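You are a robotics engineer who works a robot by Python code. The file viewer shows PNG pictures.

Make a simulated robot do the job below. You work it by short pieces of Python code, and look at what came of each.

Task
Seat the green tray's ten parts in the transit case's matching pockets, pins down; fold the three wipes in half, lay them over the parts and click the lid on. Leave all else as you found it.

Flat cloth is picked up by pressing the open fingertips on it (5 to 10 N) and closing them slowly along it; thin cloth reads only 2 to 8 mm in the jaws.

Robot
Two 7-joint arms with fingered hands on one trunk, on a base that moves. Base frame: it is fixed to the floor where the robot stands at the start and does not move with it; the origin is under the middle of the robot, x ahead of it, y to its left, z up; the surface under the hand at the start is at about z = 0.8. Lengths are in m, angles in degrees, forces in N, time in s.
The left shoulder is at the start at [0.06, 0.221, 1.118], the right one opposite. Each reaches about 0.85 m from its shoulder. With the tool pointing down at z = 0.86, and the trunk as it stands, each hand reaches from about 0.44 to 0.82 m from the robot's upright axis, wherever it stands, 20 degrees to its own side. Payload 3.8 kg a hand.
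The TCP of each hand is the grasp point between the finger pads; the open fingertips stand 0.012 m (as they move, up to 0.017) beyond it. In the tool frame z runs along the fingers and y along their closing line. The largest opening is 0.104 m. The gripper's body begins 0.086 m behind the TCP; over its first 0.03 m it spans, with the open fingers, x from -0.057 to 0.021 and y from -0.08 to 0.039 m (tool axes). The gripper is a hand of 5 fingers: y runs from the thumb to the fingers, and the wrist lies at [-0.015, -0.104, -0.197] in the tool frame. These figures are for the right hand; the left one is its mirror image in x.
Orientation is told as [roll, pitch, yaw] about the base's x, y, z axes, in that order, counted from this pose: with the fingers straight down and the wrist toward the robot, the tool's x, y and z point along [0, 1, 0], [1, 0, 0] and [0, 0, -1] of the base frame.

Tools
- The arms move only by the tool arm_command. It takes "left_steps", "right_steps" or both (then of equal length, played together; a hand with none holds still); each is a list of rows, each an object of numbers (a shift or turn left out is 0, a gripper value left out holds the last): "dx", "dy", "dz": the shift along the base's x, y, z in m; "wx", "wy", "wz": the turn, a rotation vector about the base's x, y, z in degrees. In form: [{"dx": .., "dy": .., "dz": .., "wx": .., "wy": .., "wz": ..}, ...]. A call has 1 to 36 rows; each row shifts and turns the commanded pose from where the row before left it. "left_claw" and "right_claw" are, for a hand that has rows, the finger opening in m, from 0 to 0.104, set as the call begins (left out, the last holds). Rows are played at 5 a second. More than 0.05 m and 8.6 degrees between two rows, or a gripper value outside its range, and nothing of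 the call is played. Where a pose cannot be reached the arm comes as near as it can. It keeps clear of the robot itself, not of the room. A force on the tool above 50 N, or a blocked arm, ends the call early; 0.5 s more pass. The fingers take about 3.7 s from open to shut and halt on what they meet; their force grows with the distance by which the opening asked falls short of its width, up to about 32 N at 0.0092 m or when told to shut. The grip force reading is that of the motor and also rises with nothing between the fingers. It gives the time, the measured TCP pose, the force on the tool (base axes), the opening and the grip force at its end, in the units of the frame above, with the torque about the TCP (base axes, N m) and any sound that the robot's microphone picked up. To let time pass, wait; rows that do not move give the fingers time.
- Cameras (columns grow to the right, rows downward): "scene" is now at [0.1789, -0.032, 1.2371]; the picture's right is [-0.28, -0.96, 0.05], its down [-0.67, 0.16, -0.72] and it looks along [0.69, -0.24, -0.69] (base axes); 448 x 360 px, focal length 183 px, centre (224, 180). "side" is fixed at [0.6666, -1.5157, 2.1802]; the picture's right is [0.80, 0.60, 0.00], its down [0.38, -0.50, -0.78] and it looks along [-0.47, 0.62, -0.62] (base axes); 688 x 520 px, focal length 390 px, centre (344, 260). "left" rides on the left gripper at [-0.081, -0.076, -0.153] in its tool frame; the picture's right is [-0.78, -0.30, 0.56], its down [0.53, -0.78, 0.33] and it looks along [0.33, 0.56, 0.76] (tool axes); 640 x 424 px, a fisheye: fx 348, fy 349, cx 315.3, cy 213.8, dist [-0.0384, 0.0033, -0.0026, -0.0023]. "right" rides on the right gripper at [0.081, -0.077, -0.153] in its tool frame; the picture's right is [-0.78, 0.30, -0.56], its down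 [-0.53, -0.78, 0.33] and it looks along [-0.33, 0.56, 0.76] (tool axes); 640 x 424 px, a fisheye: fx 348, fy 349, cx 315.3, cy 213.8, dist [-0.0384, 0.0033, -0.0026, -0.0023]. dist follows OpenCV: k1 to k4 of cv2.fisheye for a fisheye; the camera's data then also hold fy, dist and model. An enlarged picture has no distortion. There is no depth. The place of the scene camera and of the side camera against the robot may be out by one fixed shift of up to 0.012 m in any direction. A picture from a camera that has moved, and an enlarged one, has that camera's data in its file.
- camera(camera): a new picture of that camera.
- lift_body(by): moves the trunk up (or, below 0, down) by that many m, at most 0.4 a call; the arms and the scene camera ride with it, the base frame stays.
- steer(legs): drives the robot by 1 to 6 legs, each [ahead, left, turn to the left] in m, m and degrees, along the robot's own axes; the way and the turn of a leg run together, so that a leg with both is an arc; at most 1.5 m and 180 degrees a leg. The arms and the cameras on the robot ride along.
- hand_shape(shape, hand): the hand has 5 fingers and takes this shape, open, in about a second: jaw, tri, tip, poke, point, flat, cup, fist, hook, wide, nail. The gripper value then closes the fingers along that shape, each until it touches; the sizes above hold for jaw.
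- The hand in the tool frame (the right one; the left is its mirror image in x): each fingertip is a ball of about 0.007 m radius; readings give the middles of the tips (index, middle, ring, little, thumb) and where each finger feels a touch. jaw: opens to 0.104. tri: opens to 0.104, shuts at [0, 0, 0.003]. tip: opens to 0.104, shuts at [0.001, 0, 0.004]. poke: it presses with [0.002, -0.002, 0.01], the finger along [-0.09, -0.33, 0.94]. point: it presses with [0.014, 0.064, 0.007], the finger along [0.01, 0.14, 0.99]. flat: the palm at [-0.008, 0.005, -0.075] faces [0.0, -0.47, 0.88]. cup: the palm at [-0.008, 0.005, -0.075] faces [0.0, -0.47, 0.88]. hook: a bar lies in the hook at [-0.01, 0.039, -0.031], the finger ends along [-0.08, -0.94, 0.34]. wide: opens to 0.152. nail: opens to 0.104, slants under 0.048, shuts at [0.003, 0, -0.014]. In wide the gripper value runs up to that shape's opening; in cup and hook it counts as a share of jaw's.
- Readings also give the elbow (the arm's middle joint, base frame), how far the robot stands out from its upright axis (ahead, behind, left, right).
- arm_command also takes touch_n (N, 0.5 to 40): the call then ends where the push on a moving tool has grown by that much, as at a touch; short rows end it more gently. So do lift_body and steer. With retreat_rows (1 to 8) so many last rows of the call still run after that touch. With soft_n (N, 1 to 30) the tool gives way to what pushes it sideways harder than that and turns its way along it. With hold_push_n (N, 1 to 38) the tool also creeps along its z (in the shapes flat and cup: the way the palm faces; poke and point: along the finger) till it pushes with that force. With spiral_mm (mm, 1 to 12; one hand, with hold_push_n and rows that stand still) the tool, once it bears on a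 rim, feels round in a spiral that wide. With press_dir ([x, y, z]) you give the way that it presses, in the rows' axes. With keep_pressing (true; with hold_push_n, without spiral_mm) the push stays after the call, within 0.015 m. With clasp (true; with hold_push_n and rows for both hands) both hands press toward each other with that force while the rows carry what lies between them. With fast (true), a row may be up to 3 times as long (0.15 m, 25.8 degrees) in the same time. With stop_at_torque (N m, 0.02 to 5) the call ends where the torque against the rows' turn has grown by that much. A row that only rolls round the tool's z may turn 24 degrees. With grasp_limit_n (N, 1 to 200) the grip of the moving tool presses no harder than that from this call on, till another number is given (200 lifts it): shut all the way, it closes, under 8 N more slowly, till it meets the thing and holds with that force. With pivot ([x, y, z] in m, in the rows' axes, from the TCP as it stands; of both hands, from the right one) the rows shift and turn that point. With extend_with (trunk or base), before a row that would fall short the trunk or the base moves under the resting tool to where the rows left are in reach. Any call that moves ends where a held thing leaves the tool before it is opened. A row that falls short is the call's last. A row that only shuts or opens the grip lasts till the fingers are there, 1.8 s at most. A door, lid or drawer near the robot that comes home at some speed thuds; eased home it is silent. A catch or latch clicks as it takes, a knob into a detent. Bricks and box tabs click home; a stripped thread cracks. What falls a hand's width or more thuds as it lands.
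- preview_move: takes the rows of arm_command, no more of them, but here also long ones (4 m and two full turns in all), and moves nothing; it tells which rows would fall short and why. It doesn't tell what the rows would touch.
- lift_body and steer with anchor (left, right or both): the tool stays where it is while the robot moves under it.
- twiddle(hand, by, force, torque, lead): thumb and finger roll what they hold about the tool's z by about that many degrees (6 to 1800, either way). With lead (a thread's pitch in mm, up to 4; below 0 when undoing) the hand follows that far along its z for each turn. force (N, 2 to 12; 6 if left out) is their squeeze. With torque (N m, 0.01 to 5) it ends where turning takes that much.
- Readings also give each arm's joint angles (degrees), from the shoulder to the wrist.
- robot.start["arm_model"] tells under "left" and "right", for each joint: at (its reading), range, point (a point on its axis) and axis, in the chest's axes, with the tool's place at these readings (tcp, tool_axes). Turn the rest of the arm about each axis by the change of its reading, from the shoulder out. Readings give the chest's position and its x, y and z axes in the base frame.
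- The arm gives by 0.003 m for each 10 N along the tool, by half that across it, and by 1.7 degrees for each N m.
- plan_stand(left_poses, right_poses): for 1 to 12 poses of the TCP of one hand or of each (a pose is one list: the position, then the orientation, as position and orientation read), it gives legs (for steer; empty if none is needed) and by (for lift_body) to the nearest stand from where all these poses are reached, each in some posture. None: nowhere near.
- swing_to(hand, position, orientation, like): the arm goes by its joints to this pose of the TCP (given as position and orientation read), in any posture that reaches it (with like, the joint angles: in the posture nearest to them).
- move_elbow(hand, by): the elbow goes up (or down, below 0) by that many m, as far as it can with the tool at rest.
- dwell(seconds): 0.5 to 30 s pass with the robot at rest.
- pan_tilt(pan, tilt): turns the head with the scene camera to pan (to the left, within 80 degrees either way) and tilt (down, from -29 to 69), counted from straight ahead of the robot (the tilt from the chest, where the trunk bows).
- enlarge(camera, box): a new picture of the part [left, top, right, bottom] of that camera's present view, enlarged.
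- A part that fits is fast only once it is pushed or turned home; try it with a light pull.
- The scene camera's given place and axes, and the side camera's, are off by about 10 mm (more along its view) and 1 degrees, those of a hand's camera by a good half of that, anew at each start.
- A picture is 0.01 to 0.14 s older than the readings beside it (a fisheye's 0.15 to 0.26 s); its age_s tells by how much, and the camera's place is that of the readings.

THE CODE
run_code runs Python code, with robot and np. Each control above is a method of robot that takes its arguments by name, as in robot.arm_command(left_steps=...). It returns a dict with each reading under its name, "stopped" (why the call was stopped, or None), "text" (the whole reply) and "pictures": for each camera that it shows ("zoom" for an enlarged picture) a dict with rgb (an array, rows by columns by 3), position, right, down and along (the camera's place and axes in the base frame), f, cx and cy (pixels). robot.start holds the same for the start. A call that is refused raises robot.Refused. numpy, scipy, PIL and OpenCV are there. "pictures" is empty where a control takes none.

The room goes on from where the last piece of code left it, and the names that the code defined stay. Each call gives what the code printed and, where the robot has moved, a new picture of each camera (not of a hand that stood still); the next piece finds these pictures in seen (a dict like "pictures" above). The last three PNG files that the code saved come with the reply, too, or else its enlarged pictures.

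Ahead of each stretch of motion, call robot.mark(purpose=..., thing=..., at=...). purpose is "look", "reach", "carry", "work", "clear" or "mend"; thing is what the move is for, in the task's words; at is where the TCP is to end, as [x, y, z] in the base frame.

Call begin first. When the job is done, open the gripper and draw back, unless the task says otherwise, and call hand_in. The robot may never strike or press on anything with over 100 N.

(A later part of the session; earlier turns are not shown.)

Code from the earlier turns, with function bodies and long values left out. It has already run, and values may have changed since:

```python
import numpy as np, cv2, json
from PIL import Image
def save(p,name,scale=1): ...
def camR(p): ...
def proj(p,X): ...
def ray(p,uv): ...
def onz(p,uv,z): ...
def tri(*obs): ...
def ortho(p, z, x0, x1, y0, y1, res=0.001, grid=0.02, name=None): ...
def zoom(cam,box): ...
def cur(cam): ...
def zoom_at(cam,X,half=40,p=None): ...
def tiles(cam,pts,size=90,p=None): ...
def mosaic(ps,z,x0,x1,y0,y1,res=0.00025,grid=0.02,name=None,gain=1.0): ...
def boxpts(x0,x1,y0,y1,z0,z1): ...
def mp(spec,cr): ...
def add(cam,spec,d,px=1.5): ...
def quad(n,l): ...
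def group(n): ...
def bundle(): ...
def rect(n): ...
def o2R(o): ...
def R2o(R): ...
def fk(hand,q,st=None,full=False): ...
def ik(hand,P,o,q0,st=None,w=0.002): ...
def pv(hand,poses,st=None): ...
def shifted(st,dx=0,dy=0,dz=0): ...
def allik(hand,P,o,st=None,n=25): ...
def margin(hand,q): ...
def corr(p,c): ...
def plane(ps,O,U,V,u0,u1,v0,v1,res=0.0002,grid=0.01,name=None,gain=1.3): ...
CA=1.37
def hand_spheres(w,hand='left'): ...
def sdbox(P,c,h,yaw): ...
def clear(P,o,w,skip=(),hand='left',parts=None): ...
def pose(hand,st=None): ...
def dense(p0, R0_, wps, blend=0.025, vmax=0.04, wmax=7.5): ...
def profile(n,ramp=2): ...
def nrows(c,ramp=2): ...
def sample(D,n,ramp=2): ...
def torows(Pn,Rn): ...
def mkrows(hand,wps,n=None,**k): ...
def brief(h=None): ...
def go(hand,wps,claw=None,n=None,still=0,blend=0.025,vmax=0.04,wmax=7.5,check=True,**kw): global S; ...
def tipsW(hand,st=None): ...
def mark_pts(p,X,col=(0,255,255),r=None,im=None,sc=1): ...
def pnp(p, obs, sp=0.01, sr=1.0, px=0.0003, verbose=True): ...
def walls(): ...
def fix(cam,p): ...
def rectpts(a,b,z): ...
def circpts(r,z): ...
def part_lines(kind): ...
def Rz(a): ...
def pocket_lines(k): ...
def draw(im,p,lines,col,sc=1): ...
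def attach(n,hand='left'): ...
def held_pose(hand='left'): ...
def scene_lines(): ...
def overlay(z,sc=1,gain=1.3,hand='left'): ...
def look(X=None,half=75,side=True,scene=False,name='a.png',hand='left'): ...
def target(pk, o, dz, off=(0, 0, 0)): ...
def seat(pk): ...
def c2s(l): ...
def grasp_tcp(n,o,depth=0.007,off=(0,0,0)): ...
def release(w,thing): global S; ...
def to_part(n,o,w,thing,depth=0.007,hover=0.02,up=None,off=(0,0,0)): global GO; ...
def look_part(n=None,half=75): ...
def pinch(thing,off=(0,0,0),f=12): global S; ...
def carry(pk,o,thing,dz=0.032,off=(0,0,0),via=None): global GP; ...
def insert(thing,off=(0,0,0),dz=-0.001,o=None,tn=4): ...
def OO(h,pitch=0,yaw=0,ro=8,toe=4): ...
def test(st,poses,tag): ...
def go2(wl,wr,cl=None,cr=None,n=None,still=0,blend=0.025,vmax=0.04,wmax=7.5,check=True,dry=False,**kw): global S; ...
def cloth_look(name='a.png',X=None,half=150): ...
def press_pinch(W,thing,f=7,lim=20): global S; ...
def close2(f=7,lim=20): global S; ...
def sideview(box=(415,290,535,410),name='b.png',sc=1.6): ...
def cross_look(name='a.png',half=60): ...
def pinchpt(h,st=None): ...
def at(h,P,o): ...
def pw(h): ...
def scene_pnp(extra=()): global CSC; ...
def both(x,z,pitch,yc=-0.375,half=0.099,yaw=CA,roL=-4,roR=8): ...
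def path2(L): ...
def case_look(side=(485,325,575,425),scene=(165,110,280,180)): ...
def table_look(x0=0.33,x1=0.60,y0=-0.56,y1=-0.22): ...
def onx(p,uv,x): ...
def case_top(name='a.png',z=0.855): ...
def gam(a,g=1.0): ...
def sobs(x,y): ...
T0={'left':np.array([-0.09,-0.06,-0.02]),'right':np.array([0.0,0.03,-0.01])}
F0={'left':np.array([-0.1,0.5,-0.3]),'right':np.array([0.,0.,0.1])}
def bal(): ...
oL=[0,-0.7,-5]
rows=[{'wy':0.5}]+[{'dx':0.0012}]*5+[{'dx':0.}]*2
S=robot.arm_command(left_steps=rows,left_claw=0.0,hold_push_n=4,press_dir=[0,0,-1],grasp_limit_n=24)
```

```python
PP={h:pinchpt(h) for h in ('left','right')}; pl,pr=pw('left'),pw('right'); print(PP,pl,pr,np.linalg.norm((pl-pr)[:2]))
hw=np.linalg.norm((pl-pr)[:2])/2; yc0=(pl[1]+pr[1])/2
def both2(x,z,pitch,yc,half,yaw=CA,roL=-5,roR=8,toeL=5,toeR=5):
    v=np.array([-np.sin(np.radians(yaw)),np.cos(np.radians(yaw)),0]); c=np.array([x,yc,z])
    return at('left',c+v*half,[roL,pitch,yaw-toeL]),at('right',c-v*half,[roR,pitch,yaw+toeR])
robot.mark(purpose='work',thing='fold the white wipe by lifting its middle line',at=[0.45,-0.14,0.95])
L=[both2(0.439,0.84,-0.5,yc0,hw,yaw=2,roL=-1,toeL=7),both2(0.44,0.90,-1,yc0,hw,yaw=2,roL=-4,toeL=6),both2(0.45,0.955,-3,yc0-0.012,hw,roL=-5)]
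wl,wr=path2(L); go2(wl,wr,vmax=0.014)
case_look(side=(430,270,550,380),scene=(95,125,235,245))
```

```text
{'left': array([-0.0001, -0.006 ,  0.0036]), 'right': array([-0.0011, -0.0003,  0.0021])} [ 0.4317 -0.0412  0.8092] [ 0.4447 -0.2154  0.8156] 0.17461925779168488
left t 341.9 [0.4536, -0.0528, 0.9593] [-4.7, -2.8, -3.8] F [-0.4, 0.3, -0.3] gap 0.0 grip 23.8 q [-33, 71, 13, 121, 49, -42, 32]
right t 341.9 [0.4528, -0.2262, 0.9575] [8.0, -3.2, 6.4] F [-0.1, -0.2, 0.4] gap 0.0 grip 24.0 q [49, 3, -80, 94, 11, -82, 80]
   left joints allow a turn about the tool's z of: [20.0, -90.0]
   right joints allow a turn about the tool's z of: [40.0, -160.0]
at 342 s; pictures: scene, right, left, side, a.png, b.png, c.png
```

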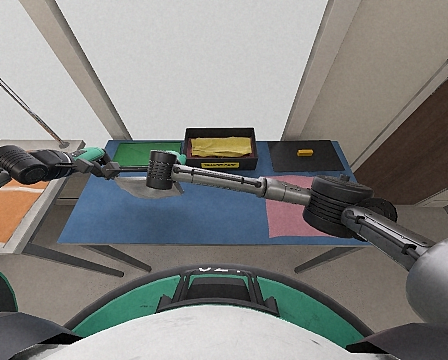

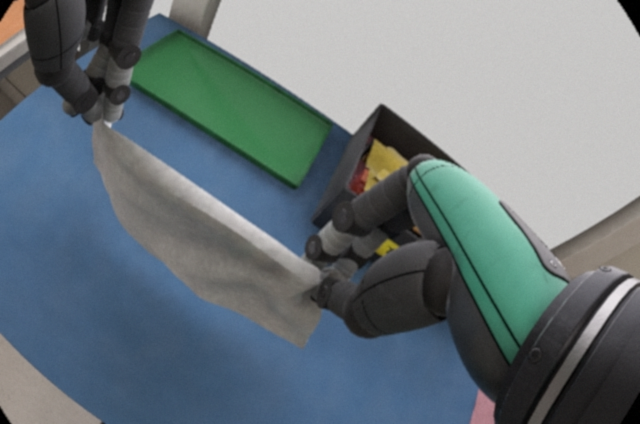

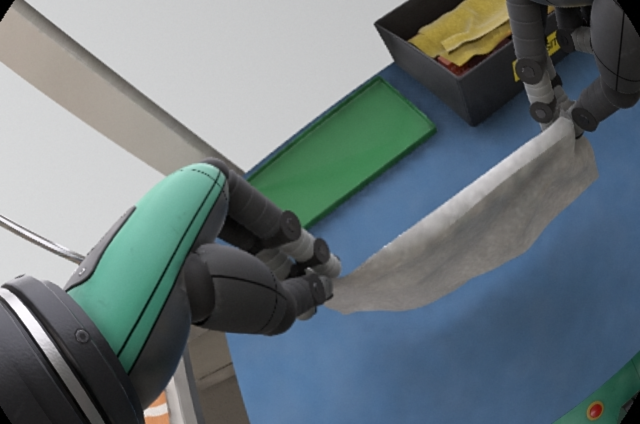

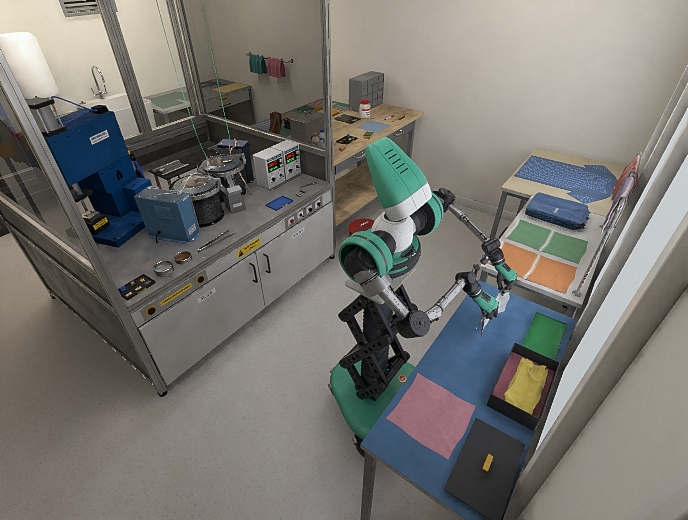

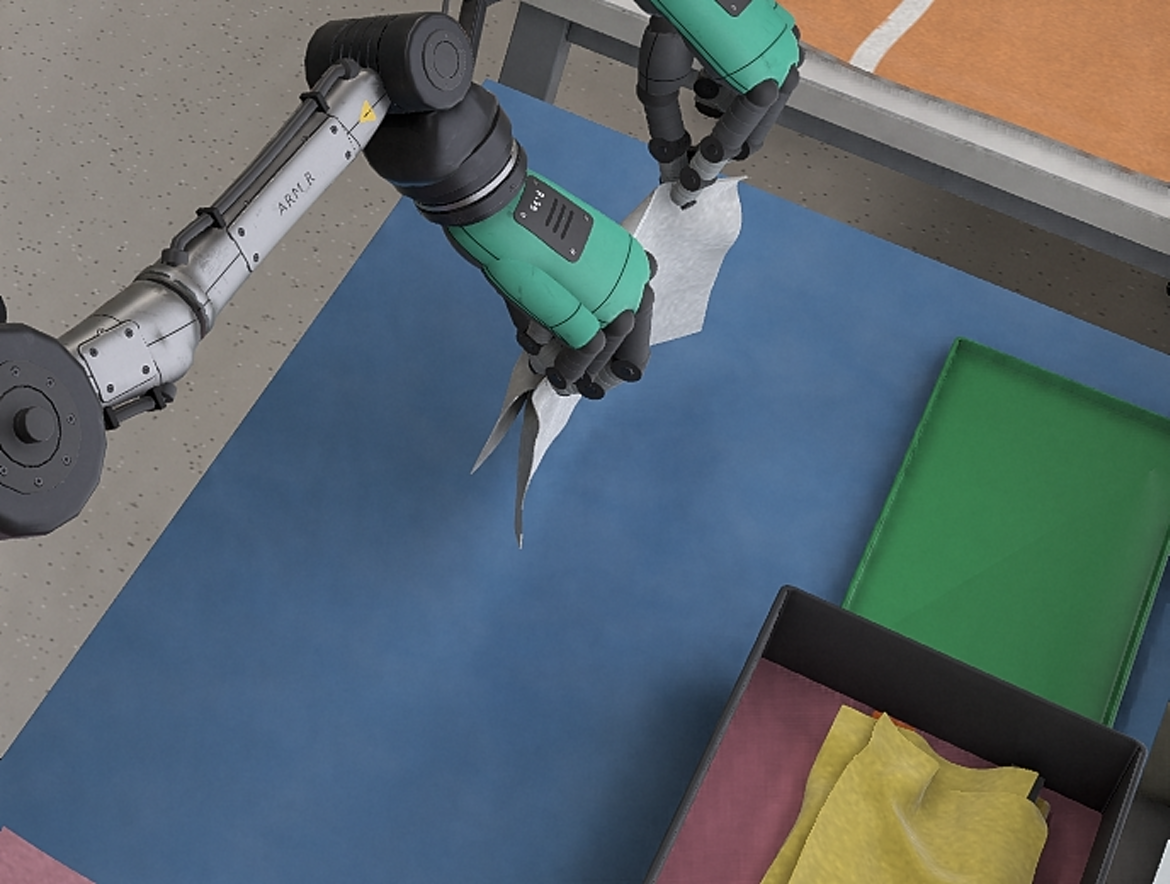

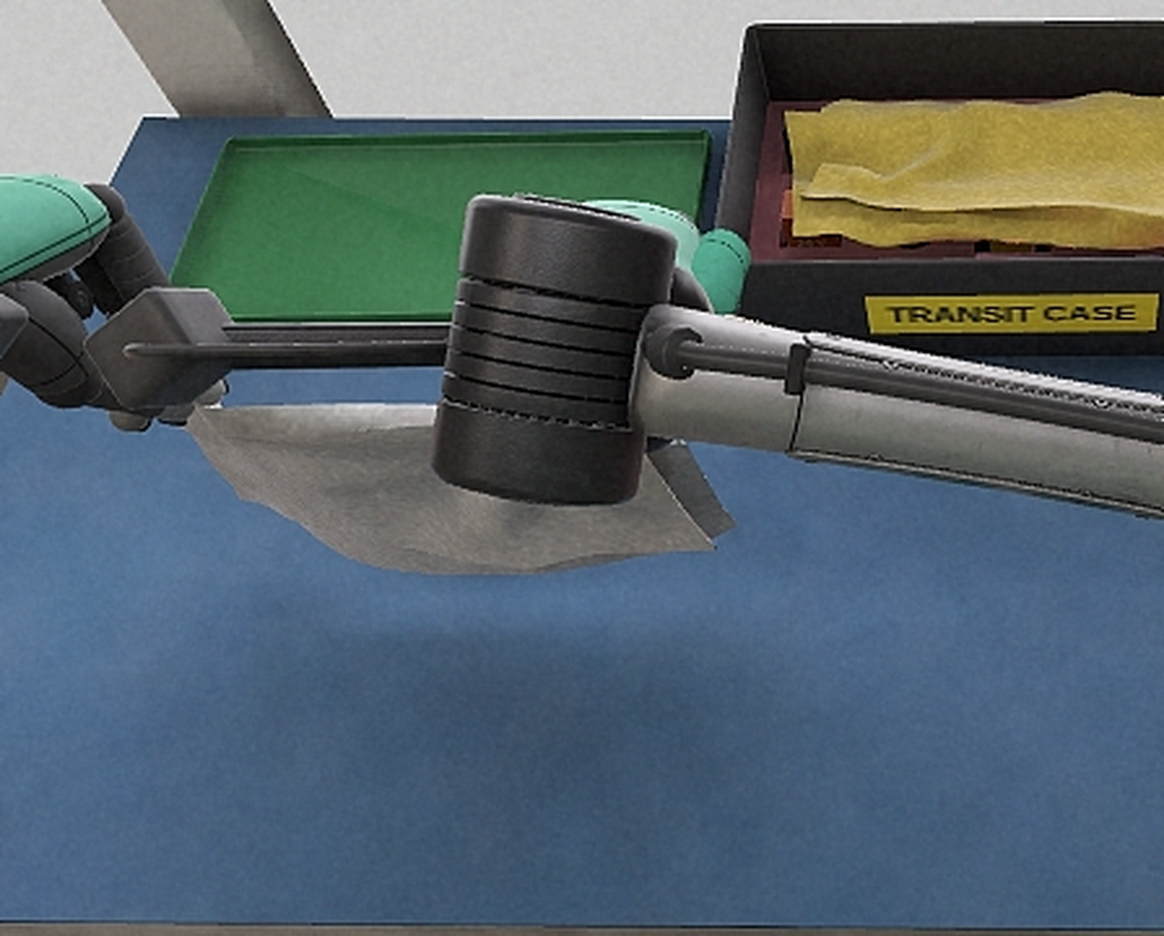

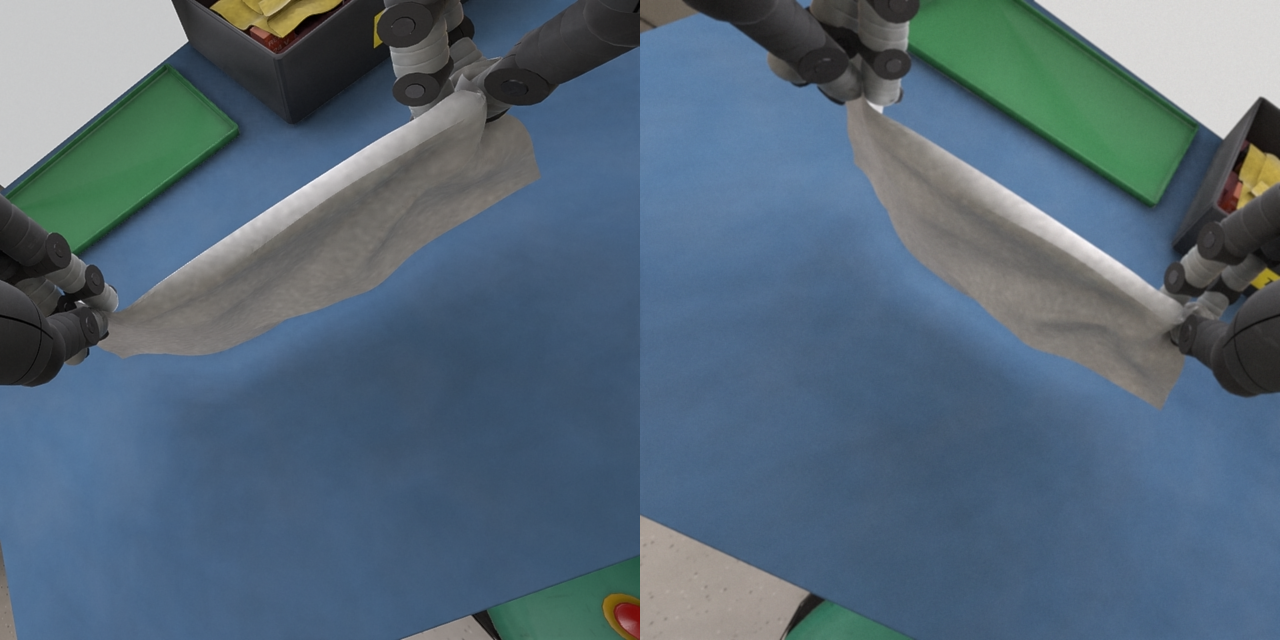

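```python
zs=fix('scene',zoom('scene',(95,125,235,245))); zd=fix('side',zoom('side',(430,270,550,380)))
zl=fix('left',zoom('left',[250,100,600,400])); zr=fix('right',zoom('right',[40,100,390,400]))
k=2.6;m=1.7
print('right near',tri((zs,(715/k,548/k)),(zl,(539,176)),(zr,(521,407)),(zd,(472/m,473/m))))
print('right far',tri((zs,(735/k,523/k)),(zd,(521/m,548/m))))
print('left near',tri((zs,(240/k,498/k)),(zl,(122,356)),(zr,(217,167))))
for z in (0.82,0.84,0.86,0.88):
    d=ray(zd,(702/m,331/m)); o=np.array(zd['position']); print(z,(o+d*(z-o[2])/d[2]).round(3))
z=zoom_at('side',[0.46,-0.03,0.9],22); save(z,'a.png',1.6)
ims=[zoom_at('left',[0.45,-0.03,0.89],60)['rgb'],zoom_at('right',[0.45,-0.03,0.89],60)['rgb']]
Image.fromarray(np.hstack(ims)).save('b.png')
```

```text
right near (array([ 0.4296, -0.2587,  0.8807]), array([0.0014, 0.0018, 0.0008, 0.0006]))
right far (array([ 0.4653, -0.2552,  0.8403]), array([0.0001, 0.0001]))
left near (array([ 0.4757, -0.0196,  0.8399]), array([0.001 , 0.0006, 0.0016]))
0.82 [ 0.485 -0.011  0.82 ]
0.84 [ 0.488 -0.033  0.84 ]
0.86 [ 0.491 -0.055  0.86 ]
0.88 [ 0.493 -0.078  0.88 ]
at 342 s; pictures: a.png, b.png
```

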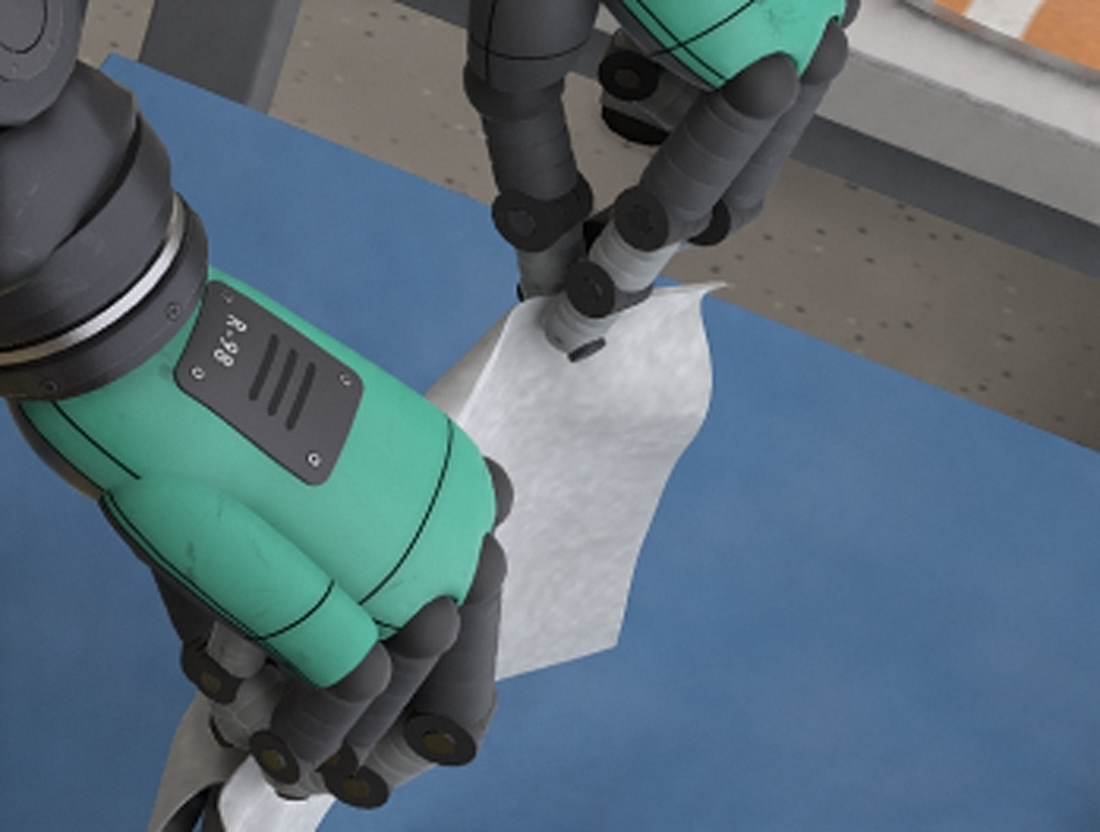

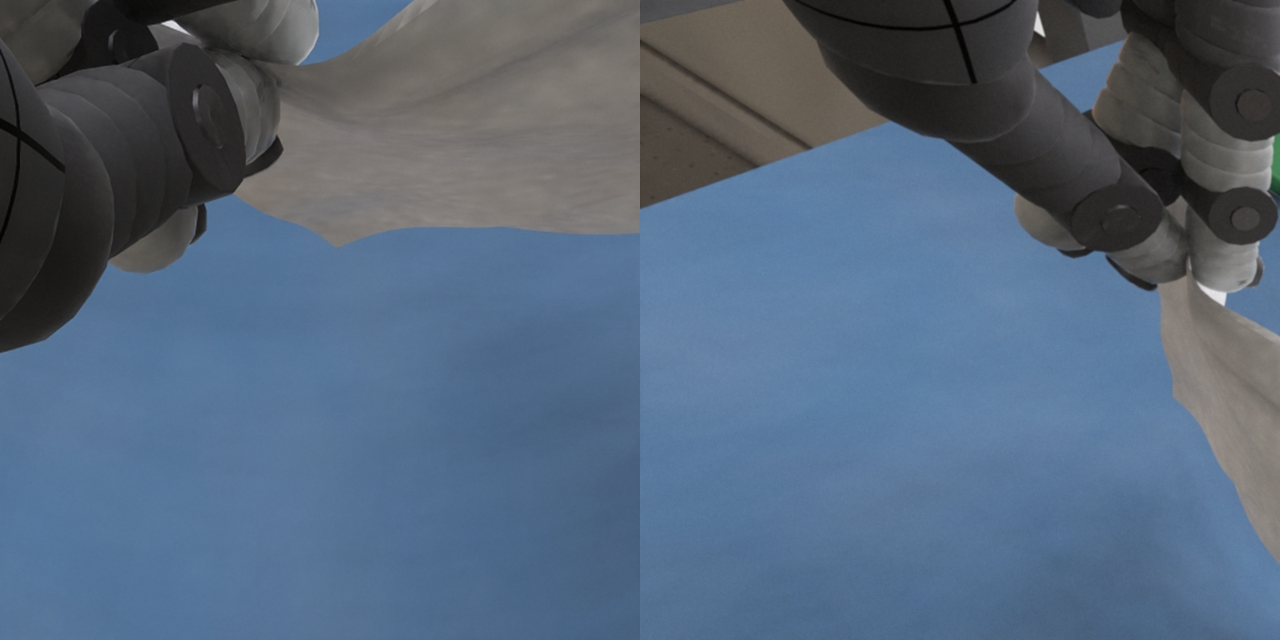

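```python
robot.mark(purpose='work',thing='lay the white wipe folded on the table to even its corners',at=[0.41,-0.39,0.817])
hw=0.0868
kw=dict(half=hw,yaw=0,roL=-5,roR=8)
L=[both2(0.50,0.957,-4,-0.28,**kw),both2(0.525,0.955,-4,-0.385,**kw),both2(0.525,0.935,-4,-0.395,**kw)]
wl,wr=path2(L); go2(wl,wr,vmax=0.024,blend=0.02)
L=[both2(0.515,0.912,-4,-0.395,**kw),both2(0.485,0.885,-4,-0.395,**kw),both2(0.445,0.848,-3,-0.395,**kw),both2(0.412,0.818,-1,-0.395,**kw)]
wl,wr=path2(L); go2(wl,wr,vmax=0.013,blend=0.012)
print(S['left_fingertips'],S['right_fingertips'])
cross_look('b.png',70); table_look(0.35,0.60,-0.56,-0.22)
```

```text
left t 345.5 [0.5306, -0.3085, 0.9394] [-5.3, -4.2, -5.0] F [-0.4, 0.4, -0.2] gap 0.0 grip 24.2 q [20, 30, -39, 110, 13, -69, 44]
right t 345.5 [0.5248, -0.4822, 0.9371] [7.9, -4.0, 4.9] F [0.0, 0.2, 0.4] gap 0.0 grip 23.8 q [46, 45, -70, 111, 23, -60, 68]
   left joints allow a turn about the tool's z of: [210.0, -90.0]
   right joints allow a turn about the tool's z of: [130.0, -210.0]
left t 349.3 [0.4182, -0.3079, 0.8221] [-4.8, -1.2, -5.0] F [-0.1, 0.3, 0.2] gap 0.0 grip 24.3 q [1, 34, -44, 113, -2, -58, 54]
right t 349.3 [0.4123, -0.4803, 0.8202] [8.3, -0.8, 4.8] F [0.3, 0.2, 1.1] gap 0.0 grip 24.2 q [29, 47, -77, 113, 2, -55, 81]
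   left joints allow a turn about the tool's z of: [230.0, -90.0]
   right joints allow a turn about the tool's z of: [120.0, -70.0]
[[-0.0103, 0.0052, 0.0051], [0.0113, -0.0119, -0.0034], [0.0243, -0.0054, -0.0646], [0.0373, -0.0064, -0.0695], [-0.0013, -0.0036, 0.002]] [[0.0106, 0.0009, 0.0026], [-0.0103, 0.0064, 0.0031], [-0.0258, -0.0037, -0.065], [-0.0378, -0.0051, -0.0703], [-0.0029, -0.0055, 0.0009]]
at 350 s; pictures: scene, right, left, side, b.png, a.png
```

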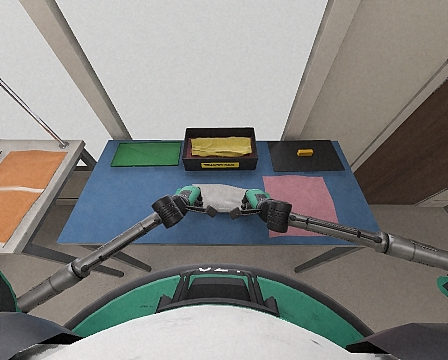

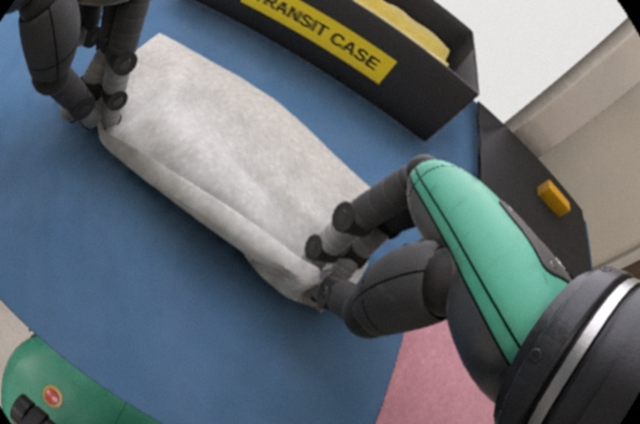

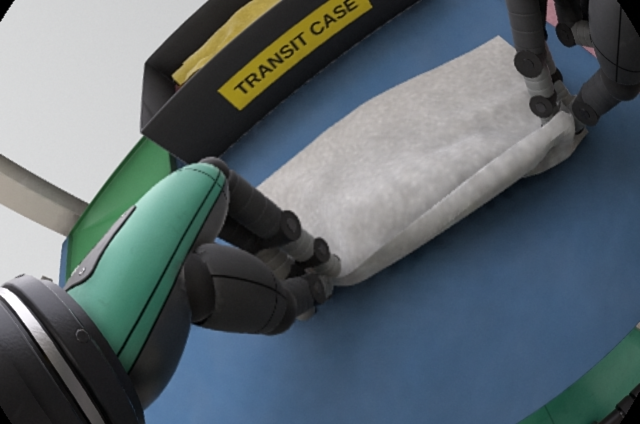

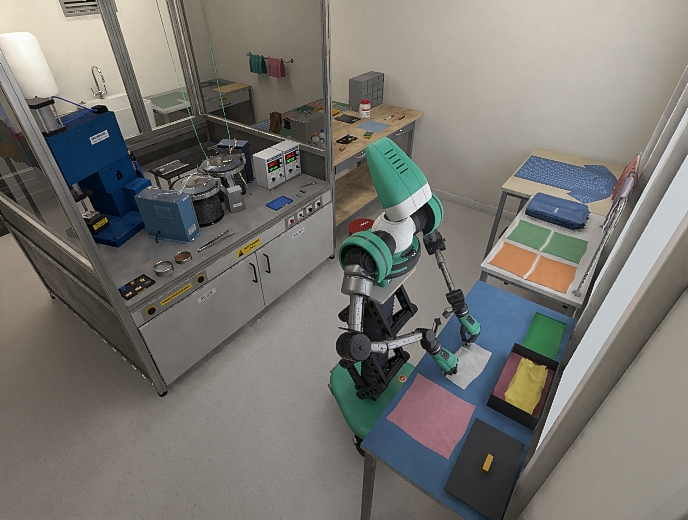

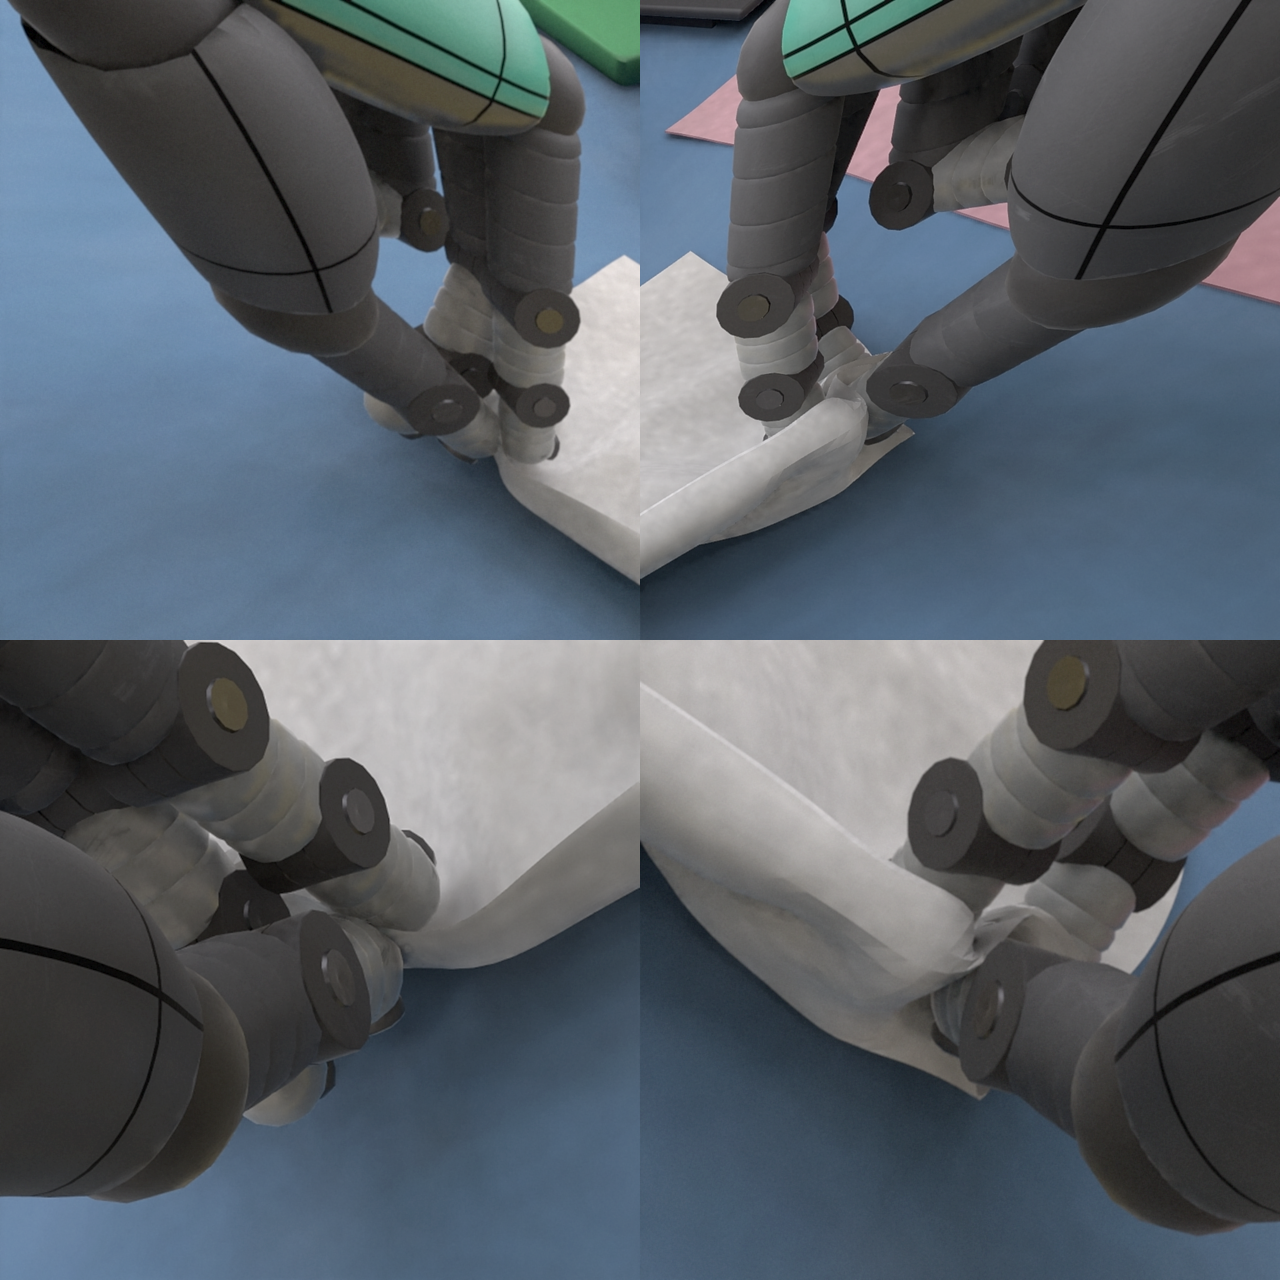

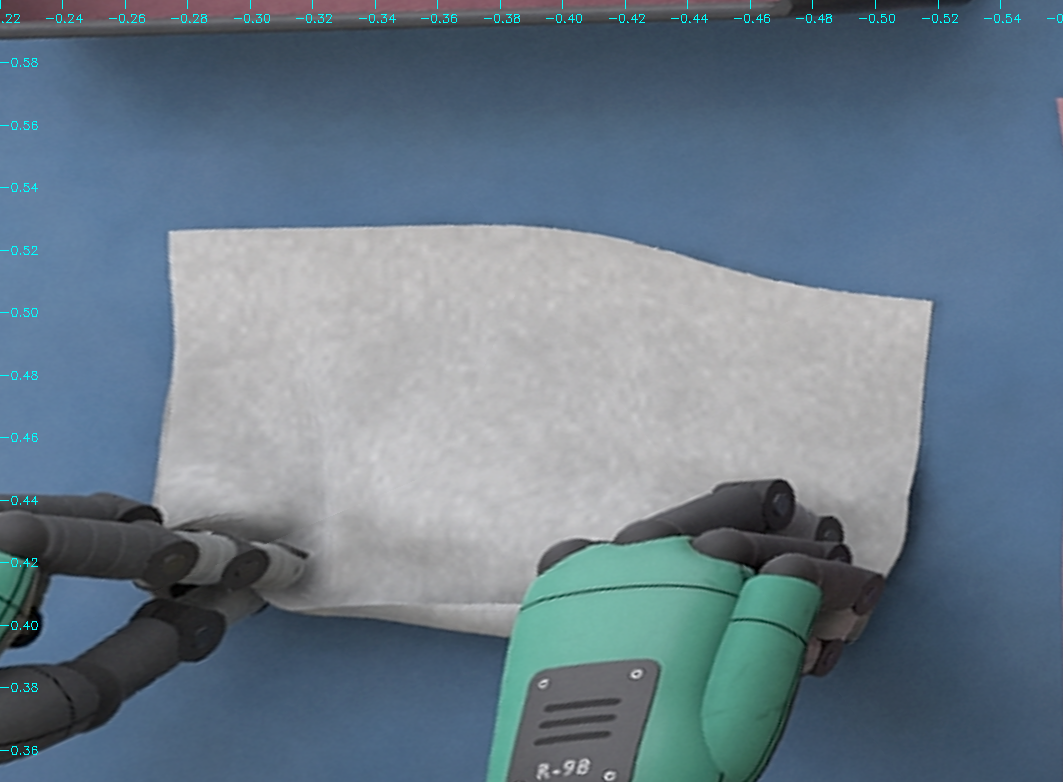

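```python
robot.mark(purpose='mend',thing='white wipe: free the tuck at the right end',at=[0.398,-0.481,0.822])
go('right',[([0.397,-0.4815,0.822],[3,-0.8,4.8])],claw=0.034,n=7,still=1)
print(S['right_fingertips'])
cross_look('b.png',65); table_look(0.35,0.60,-0.56,-0.22)
```

```text
right t 351.2 [0.3971, -0.4824, 0.8219] [2.8, -0.9, 4.8] F [0.0, 0.0, 0.4] gap 0.0356 grip 0.0 q [29, 46, -80, 115, -1, -63, 81]
   right joints allow a turn about the tool's z of: [100.0, -60.0]
[[0.0088, 0.0245, 0.0034], [-0.0074, 0.024, 0.0044], [-0.0247, -0.0067, -0.0548], [-0.0354, -0.0075, -0.0621], [0.0001, -0.0237, 0.0034]]
at 351 s; pictures: scene, right, side, b.png, a.png
```

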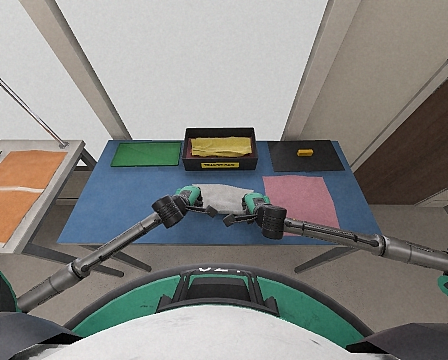

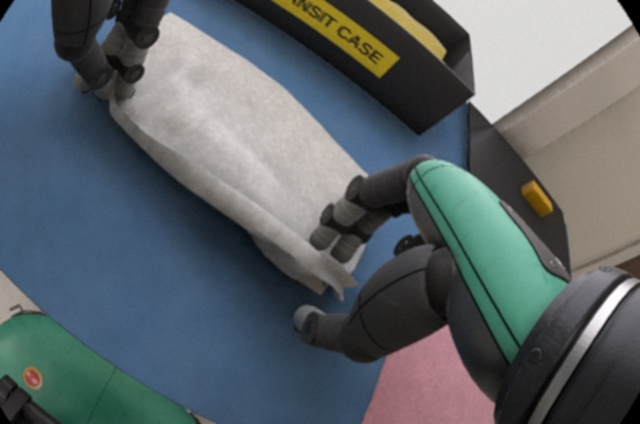

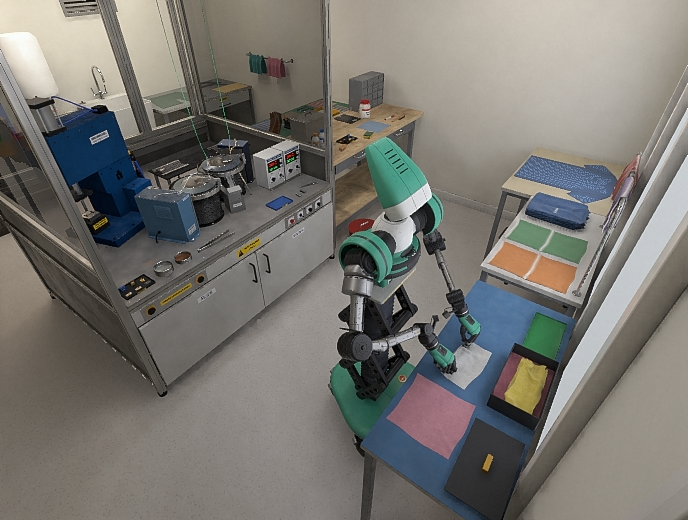

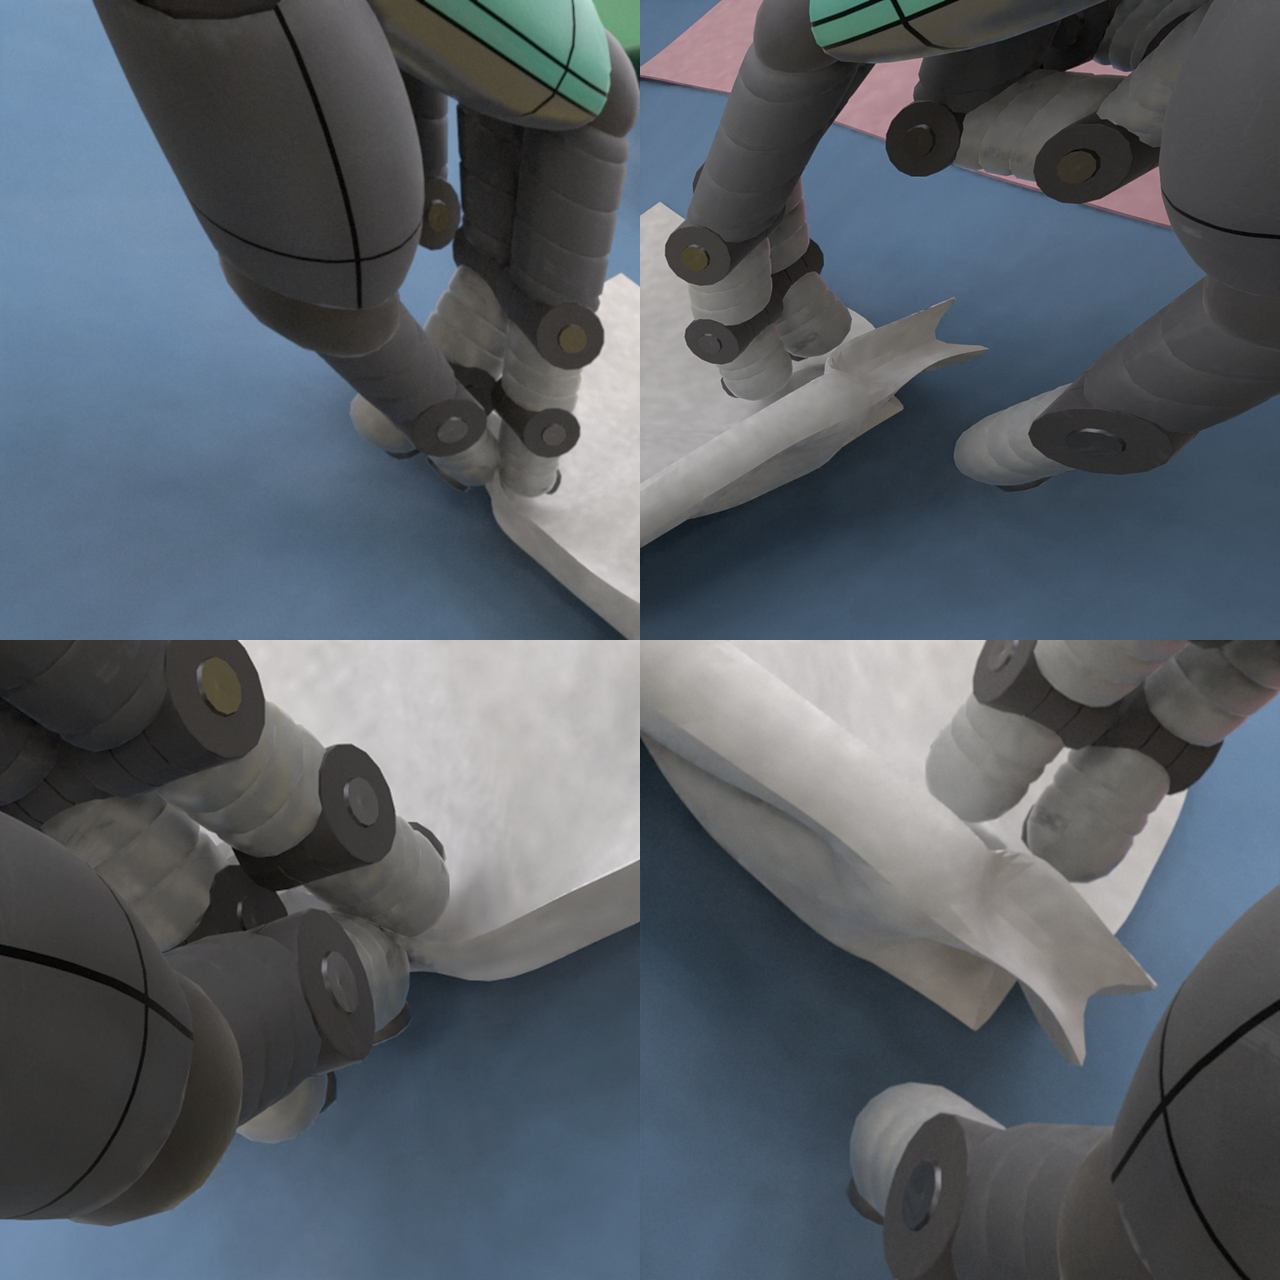

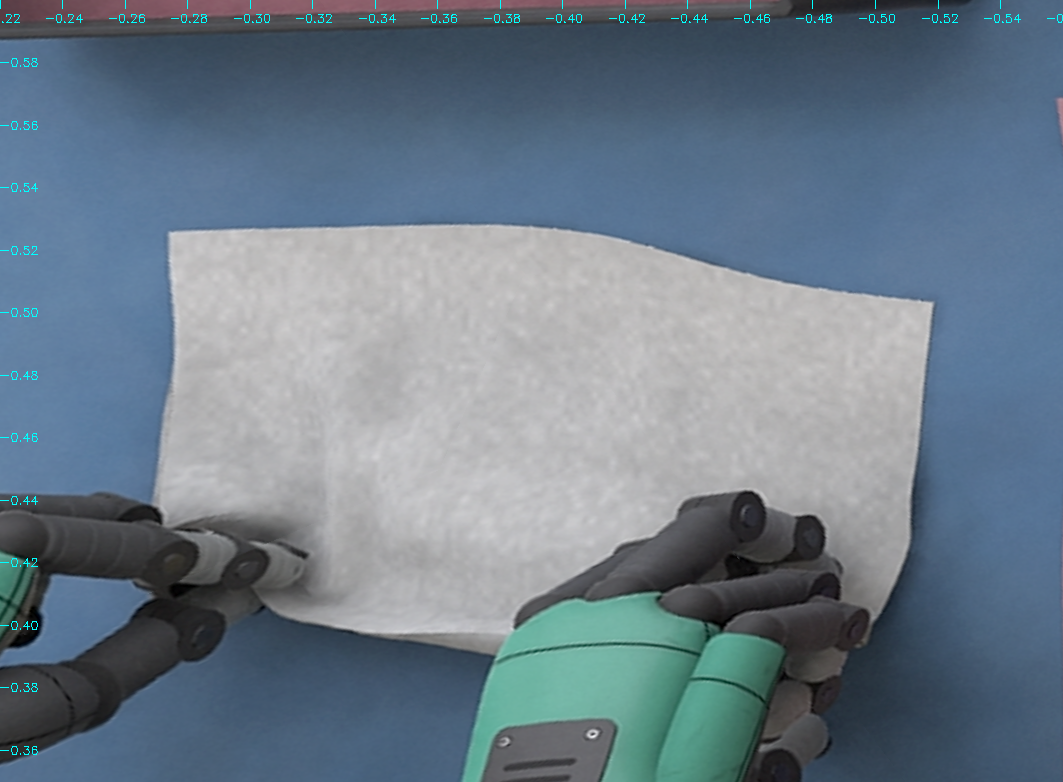

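```python
PR=pose('right')[0]
zLR=fix('left',zoom_at('left',PR,65)); zRR=zoom_at('right',PR,65); zRf=fix('right',zRR)
for n,(a,b) in {'lobe1':((955,298),(1155,986)),'valley':((936,341),(1085,997)),'lobe2':((988,349),(1084,1064)),'bottom':((903,406),(976,1030)),'kink':((830,362),(1000,850)),'thumb':((990,445),(915,1145)),'index':((757,365),(980,770))}.items():
    print(n,tri((zLR,(a[0]-640,a[1])),(zRf,(b[0]-640,b[1]-640))))
print(tipsW('right')[[0,1,4]].round(4))
z=zoom_at('scene',[0.40,-0.49,0.81],22); save(z,'a.png',2.4)
z=zoom_at('side',[0.42,-0.49,0.81],14); save(z,'b.png',1.5)
ims=[zoom_at('left',[0.40,-0.49,0.815],28)['rgb'],zoom_at('right',[0.40,-0.48,0.815],50)['rgb']]
Image.fromarray(np.hstack(ims)).save('c.png')
```

```text
lobe1 (array([ 0.4009, -0.5076,  0.8227]), array([0.0039, 0.0039]))
valley (array([ 0.3969, -0.5016,  0.817 ]), array([0.0038, 0.0038]))
lobe2 (array([ 0.388 , -0.5037,  0.8185]), array([0.0038, 0.0038]))
bottom (array([ 0.3943, -0.4976,  0.7981]), array([0.0039, 0.0039]))
kink (array([ 0.4027, -0.4795,  0.8258]), array([0.0043, 0.0043]))
thumb (array([ 0.3707, -0.4895,  0.8121]), array([0.0044, 0.0044]))
index (array([ 0.419 , -0.4773,  0.8145]), array([0.0046, 0.0046]))
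[[ 0.4208 -0.4714  0.8193]
 [ 0.4217 -0.4875  0.8175]
 [ 0.3735 -0.4841  0.8181]]
at 351 s; pictures: a.png, b.png, c.png
```

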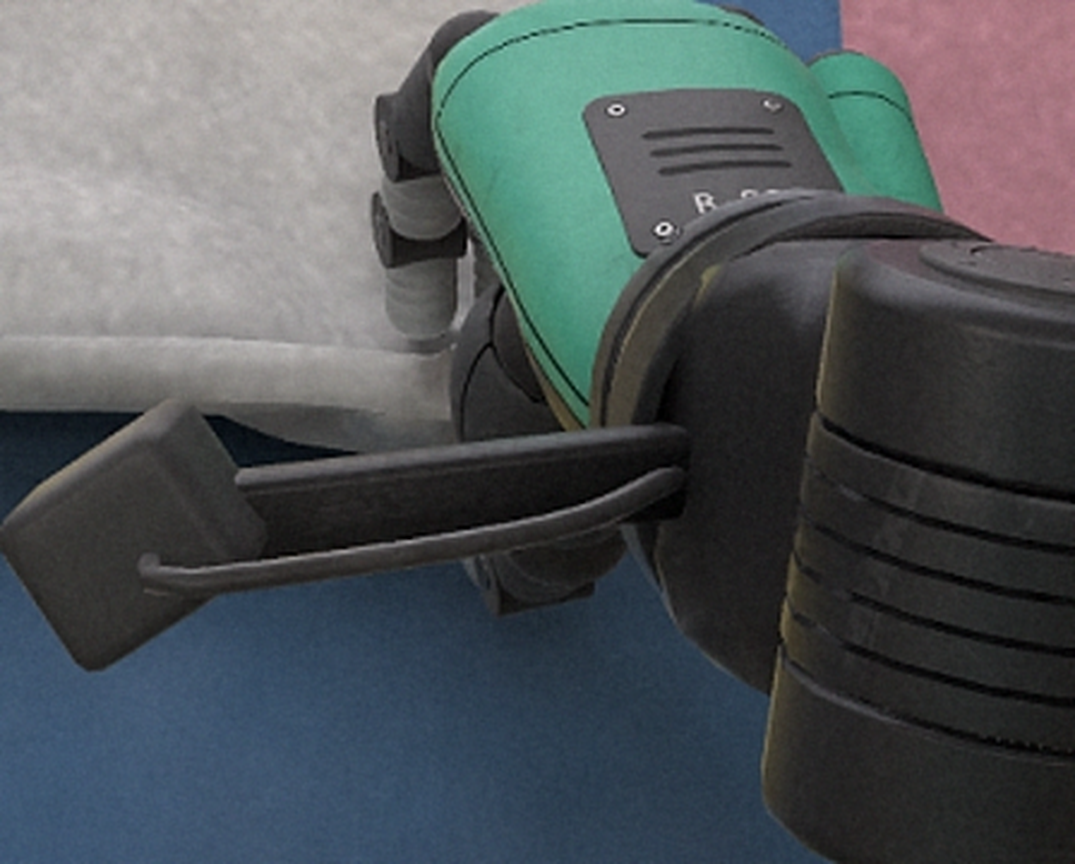

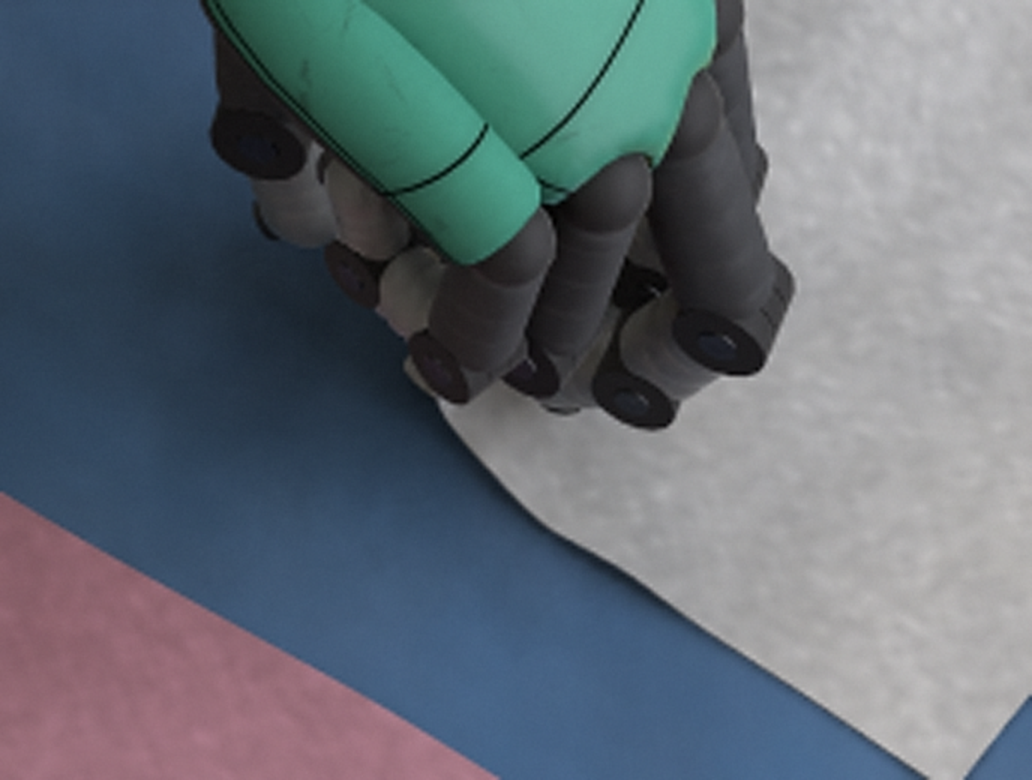

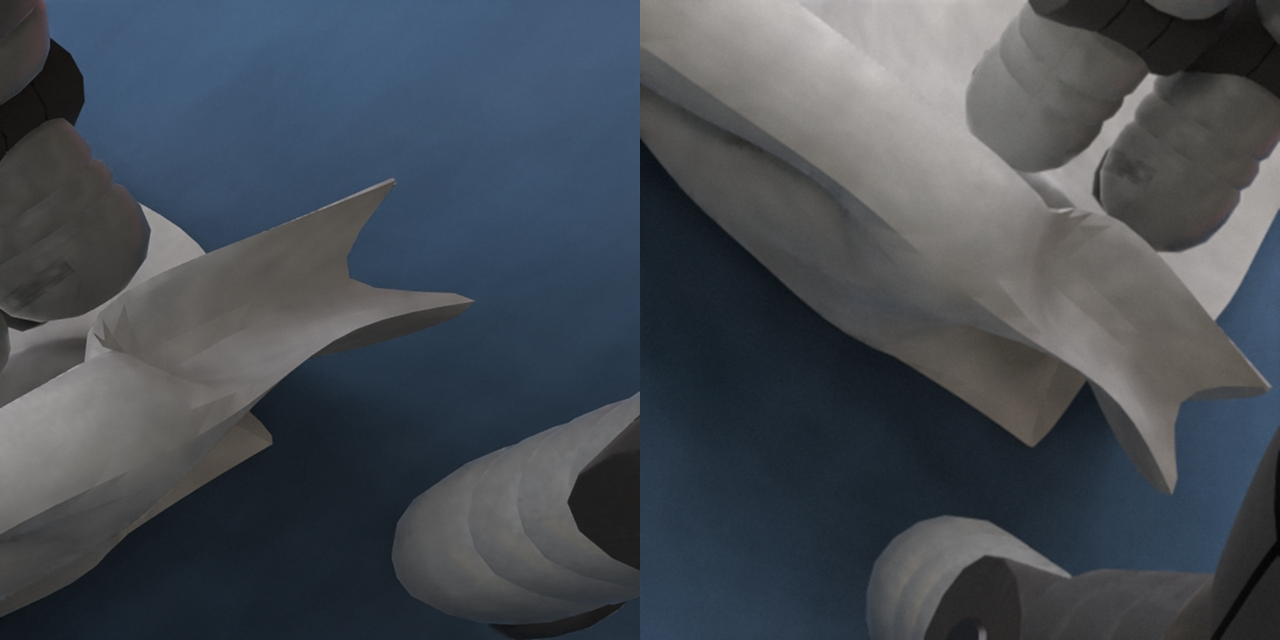

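```python
robot.mark(purpose='reach',thing='white wipe, top of its crease at the right end',at=[0.400,-0.481,0.823])
go('right',[([0.4005,-0.481,0.8235],[3,-0.8,4.8])],claw=0.0,n=3,still=5,grasp_limit_n=16)
print(S['right_fingertips'])
cross_look('b.png',55); table_look(0.35,0.60,-0.56,-0.22)
```

```text
right t 353.3 [0.4003, -0.4804, 0.8237] [2.8, -0.9, 4.8] F [0.1, -0.1, 0.5] gap 0.0 grip 16.1 q [30, 45, -79, 115, -1, -64, 81]
   right joints allow a turn about the tool's z of: [100.0, -60.0]
[[0.0096, 0.0008, 0.0045], [-0.0086, 0.0031, 0.0049], [-0.0248, -0.0071, -0.0568], [-0.0367, -0.0081, -0.0632], [-0.0005, -0.0114, 0.0039]]
at 354 s; pictures: scene, right, side, b.png, a.png
```

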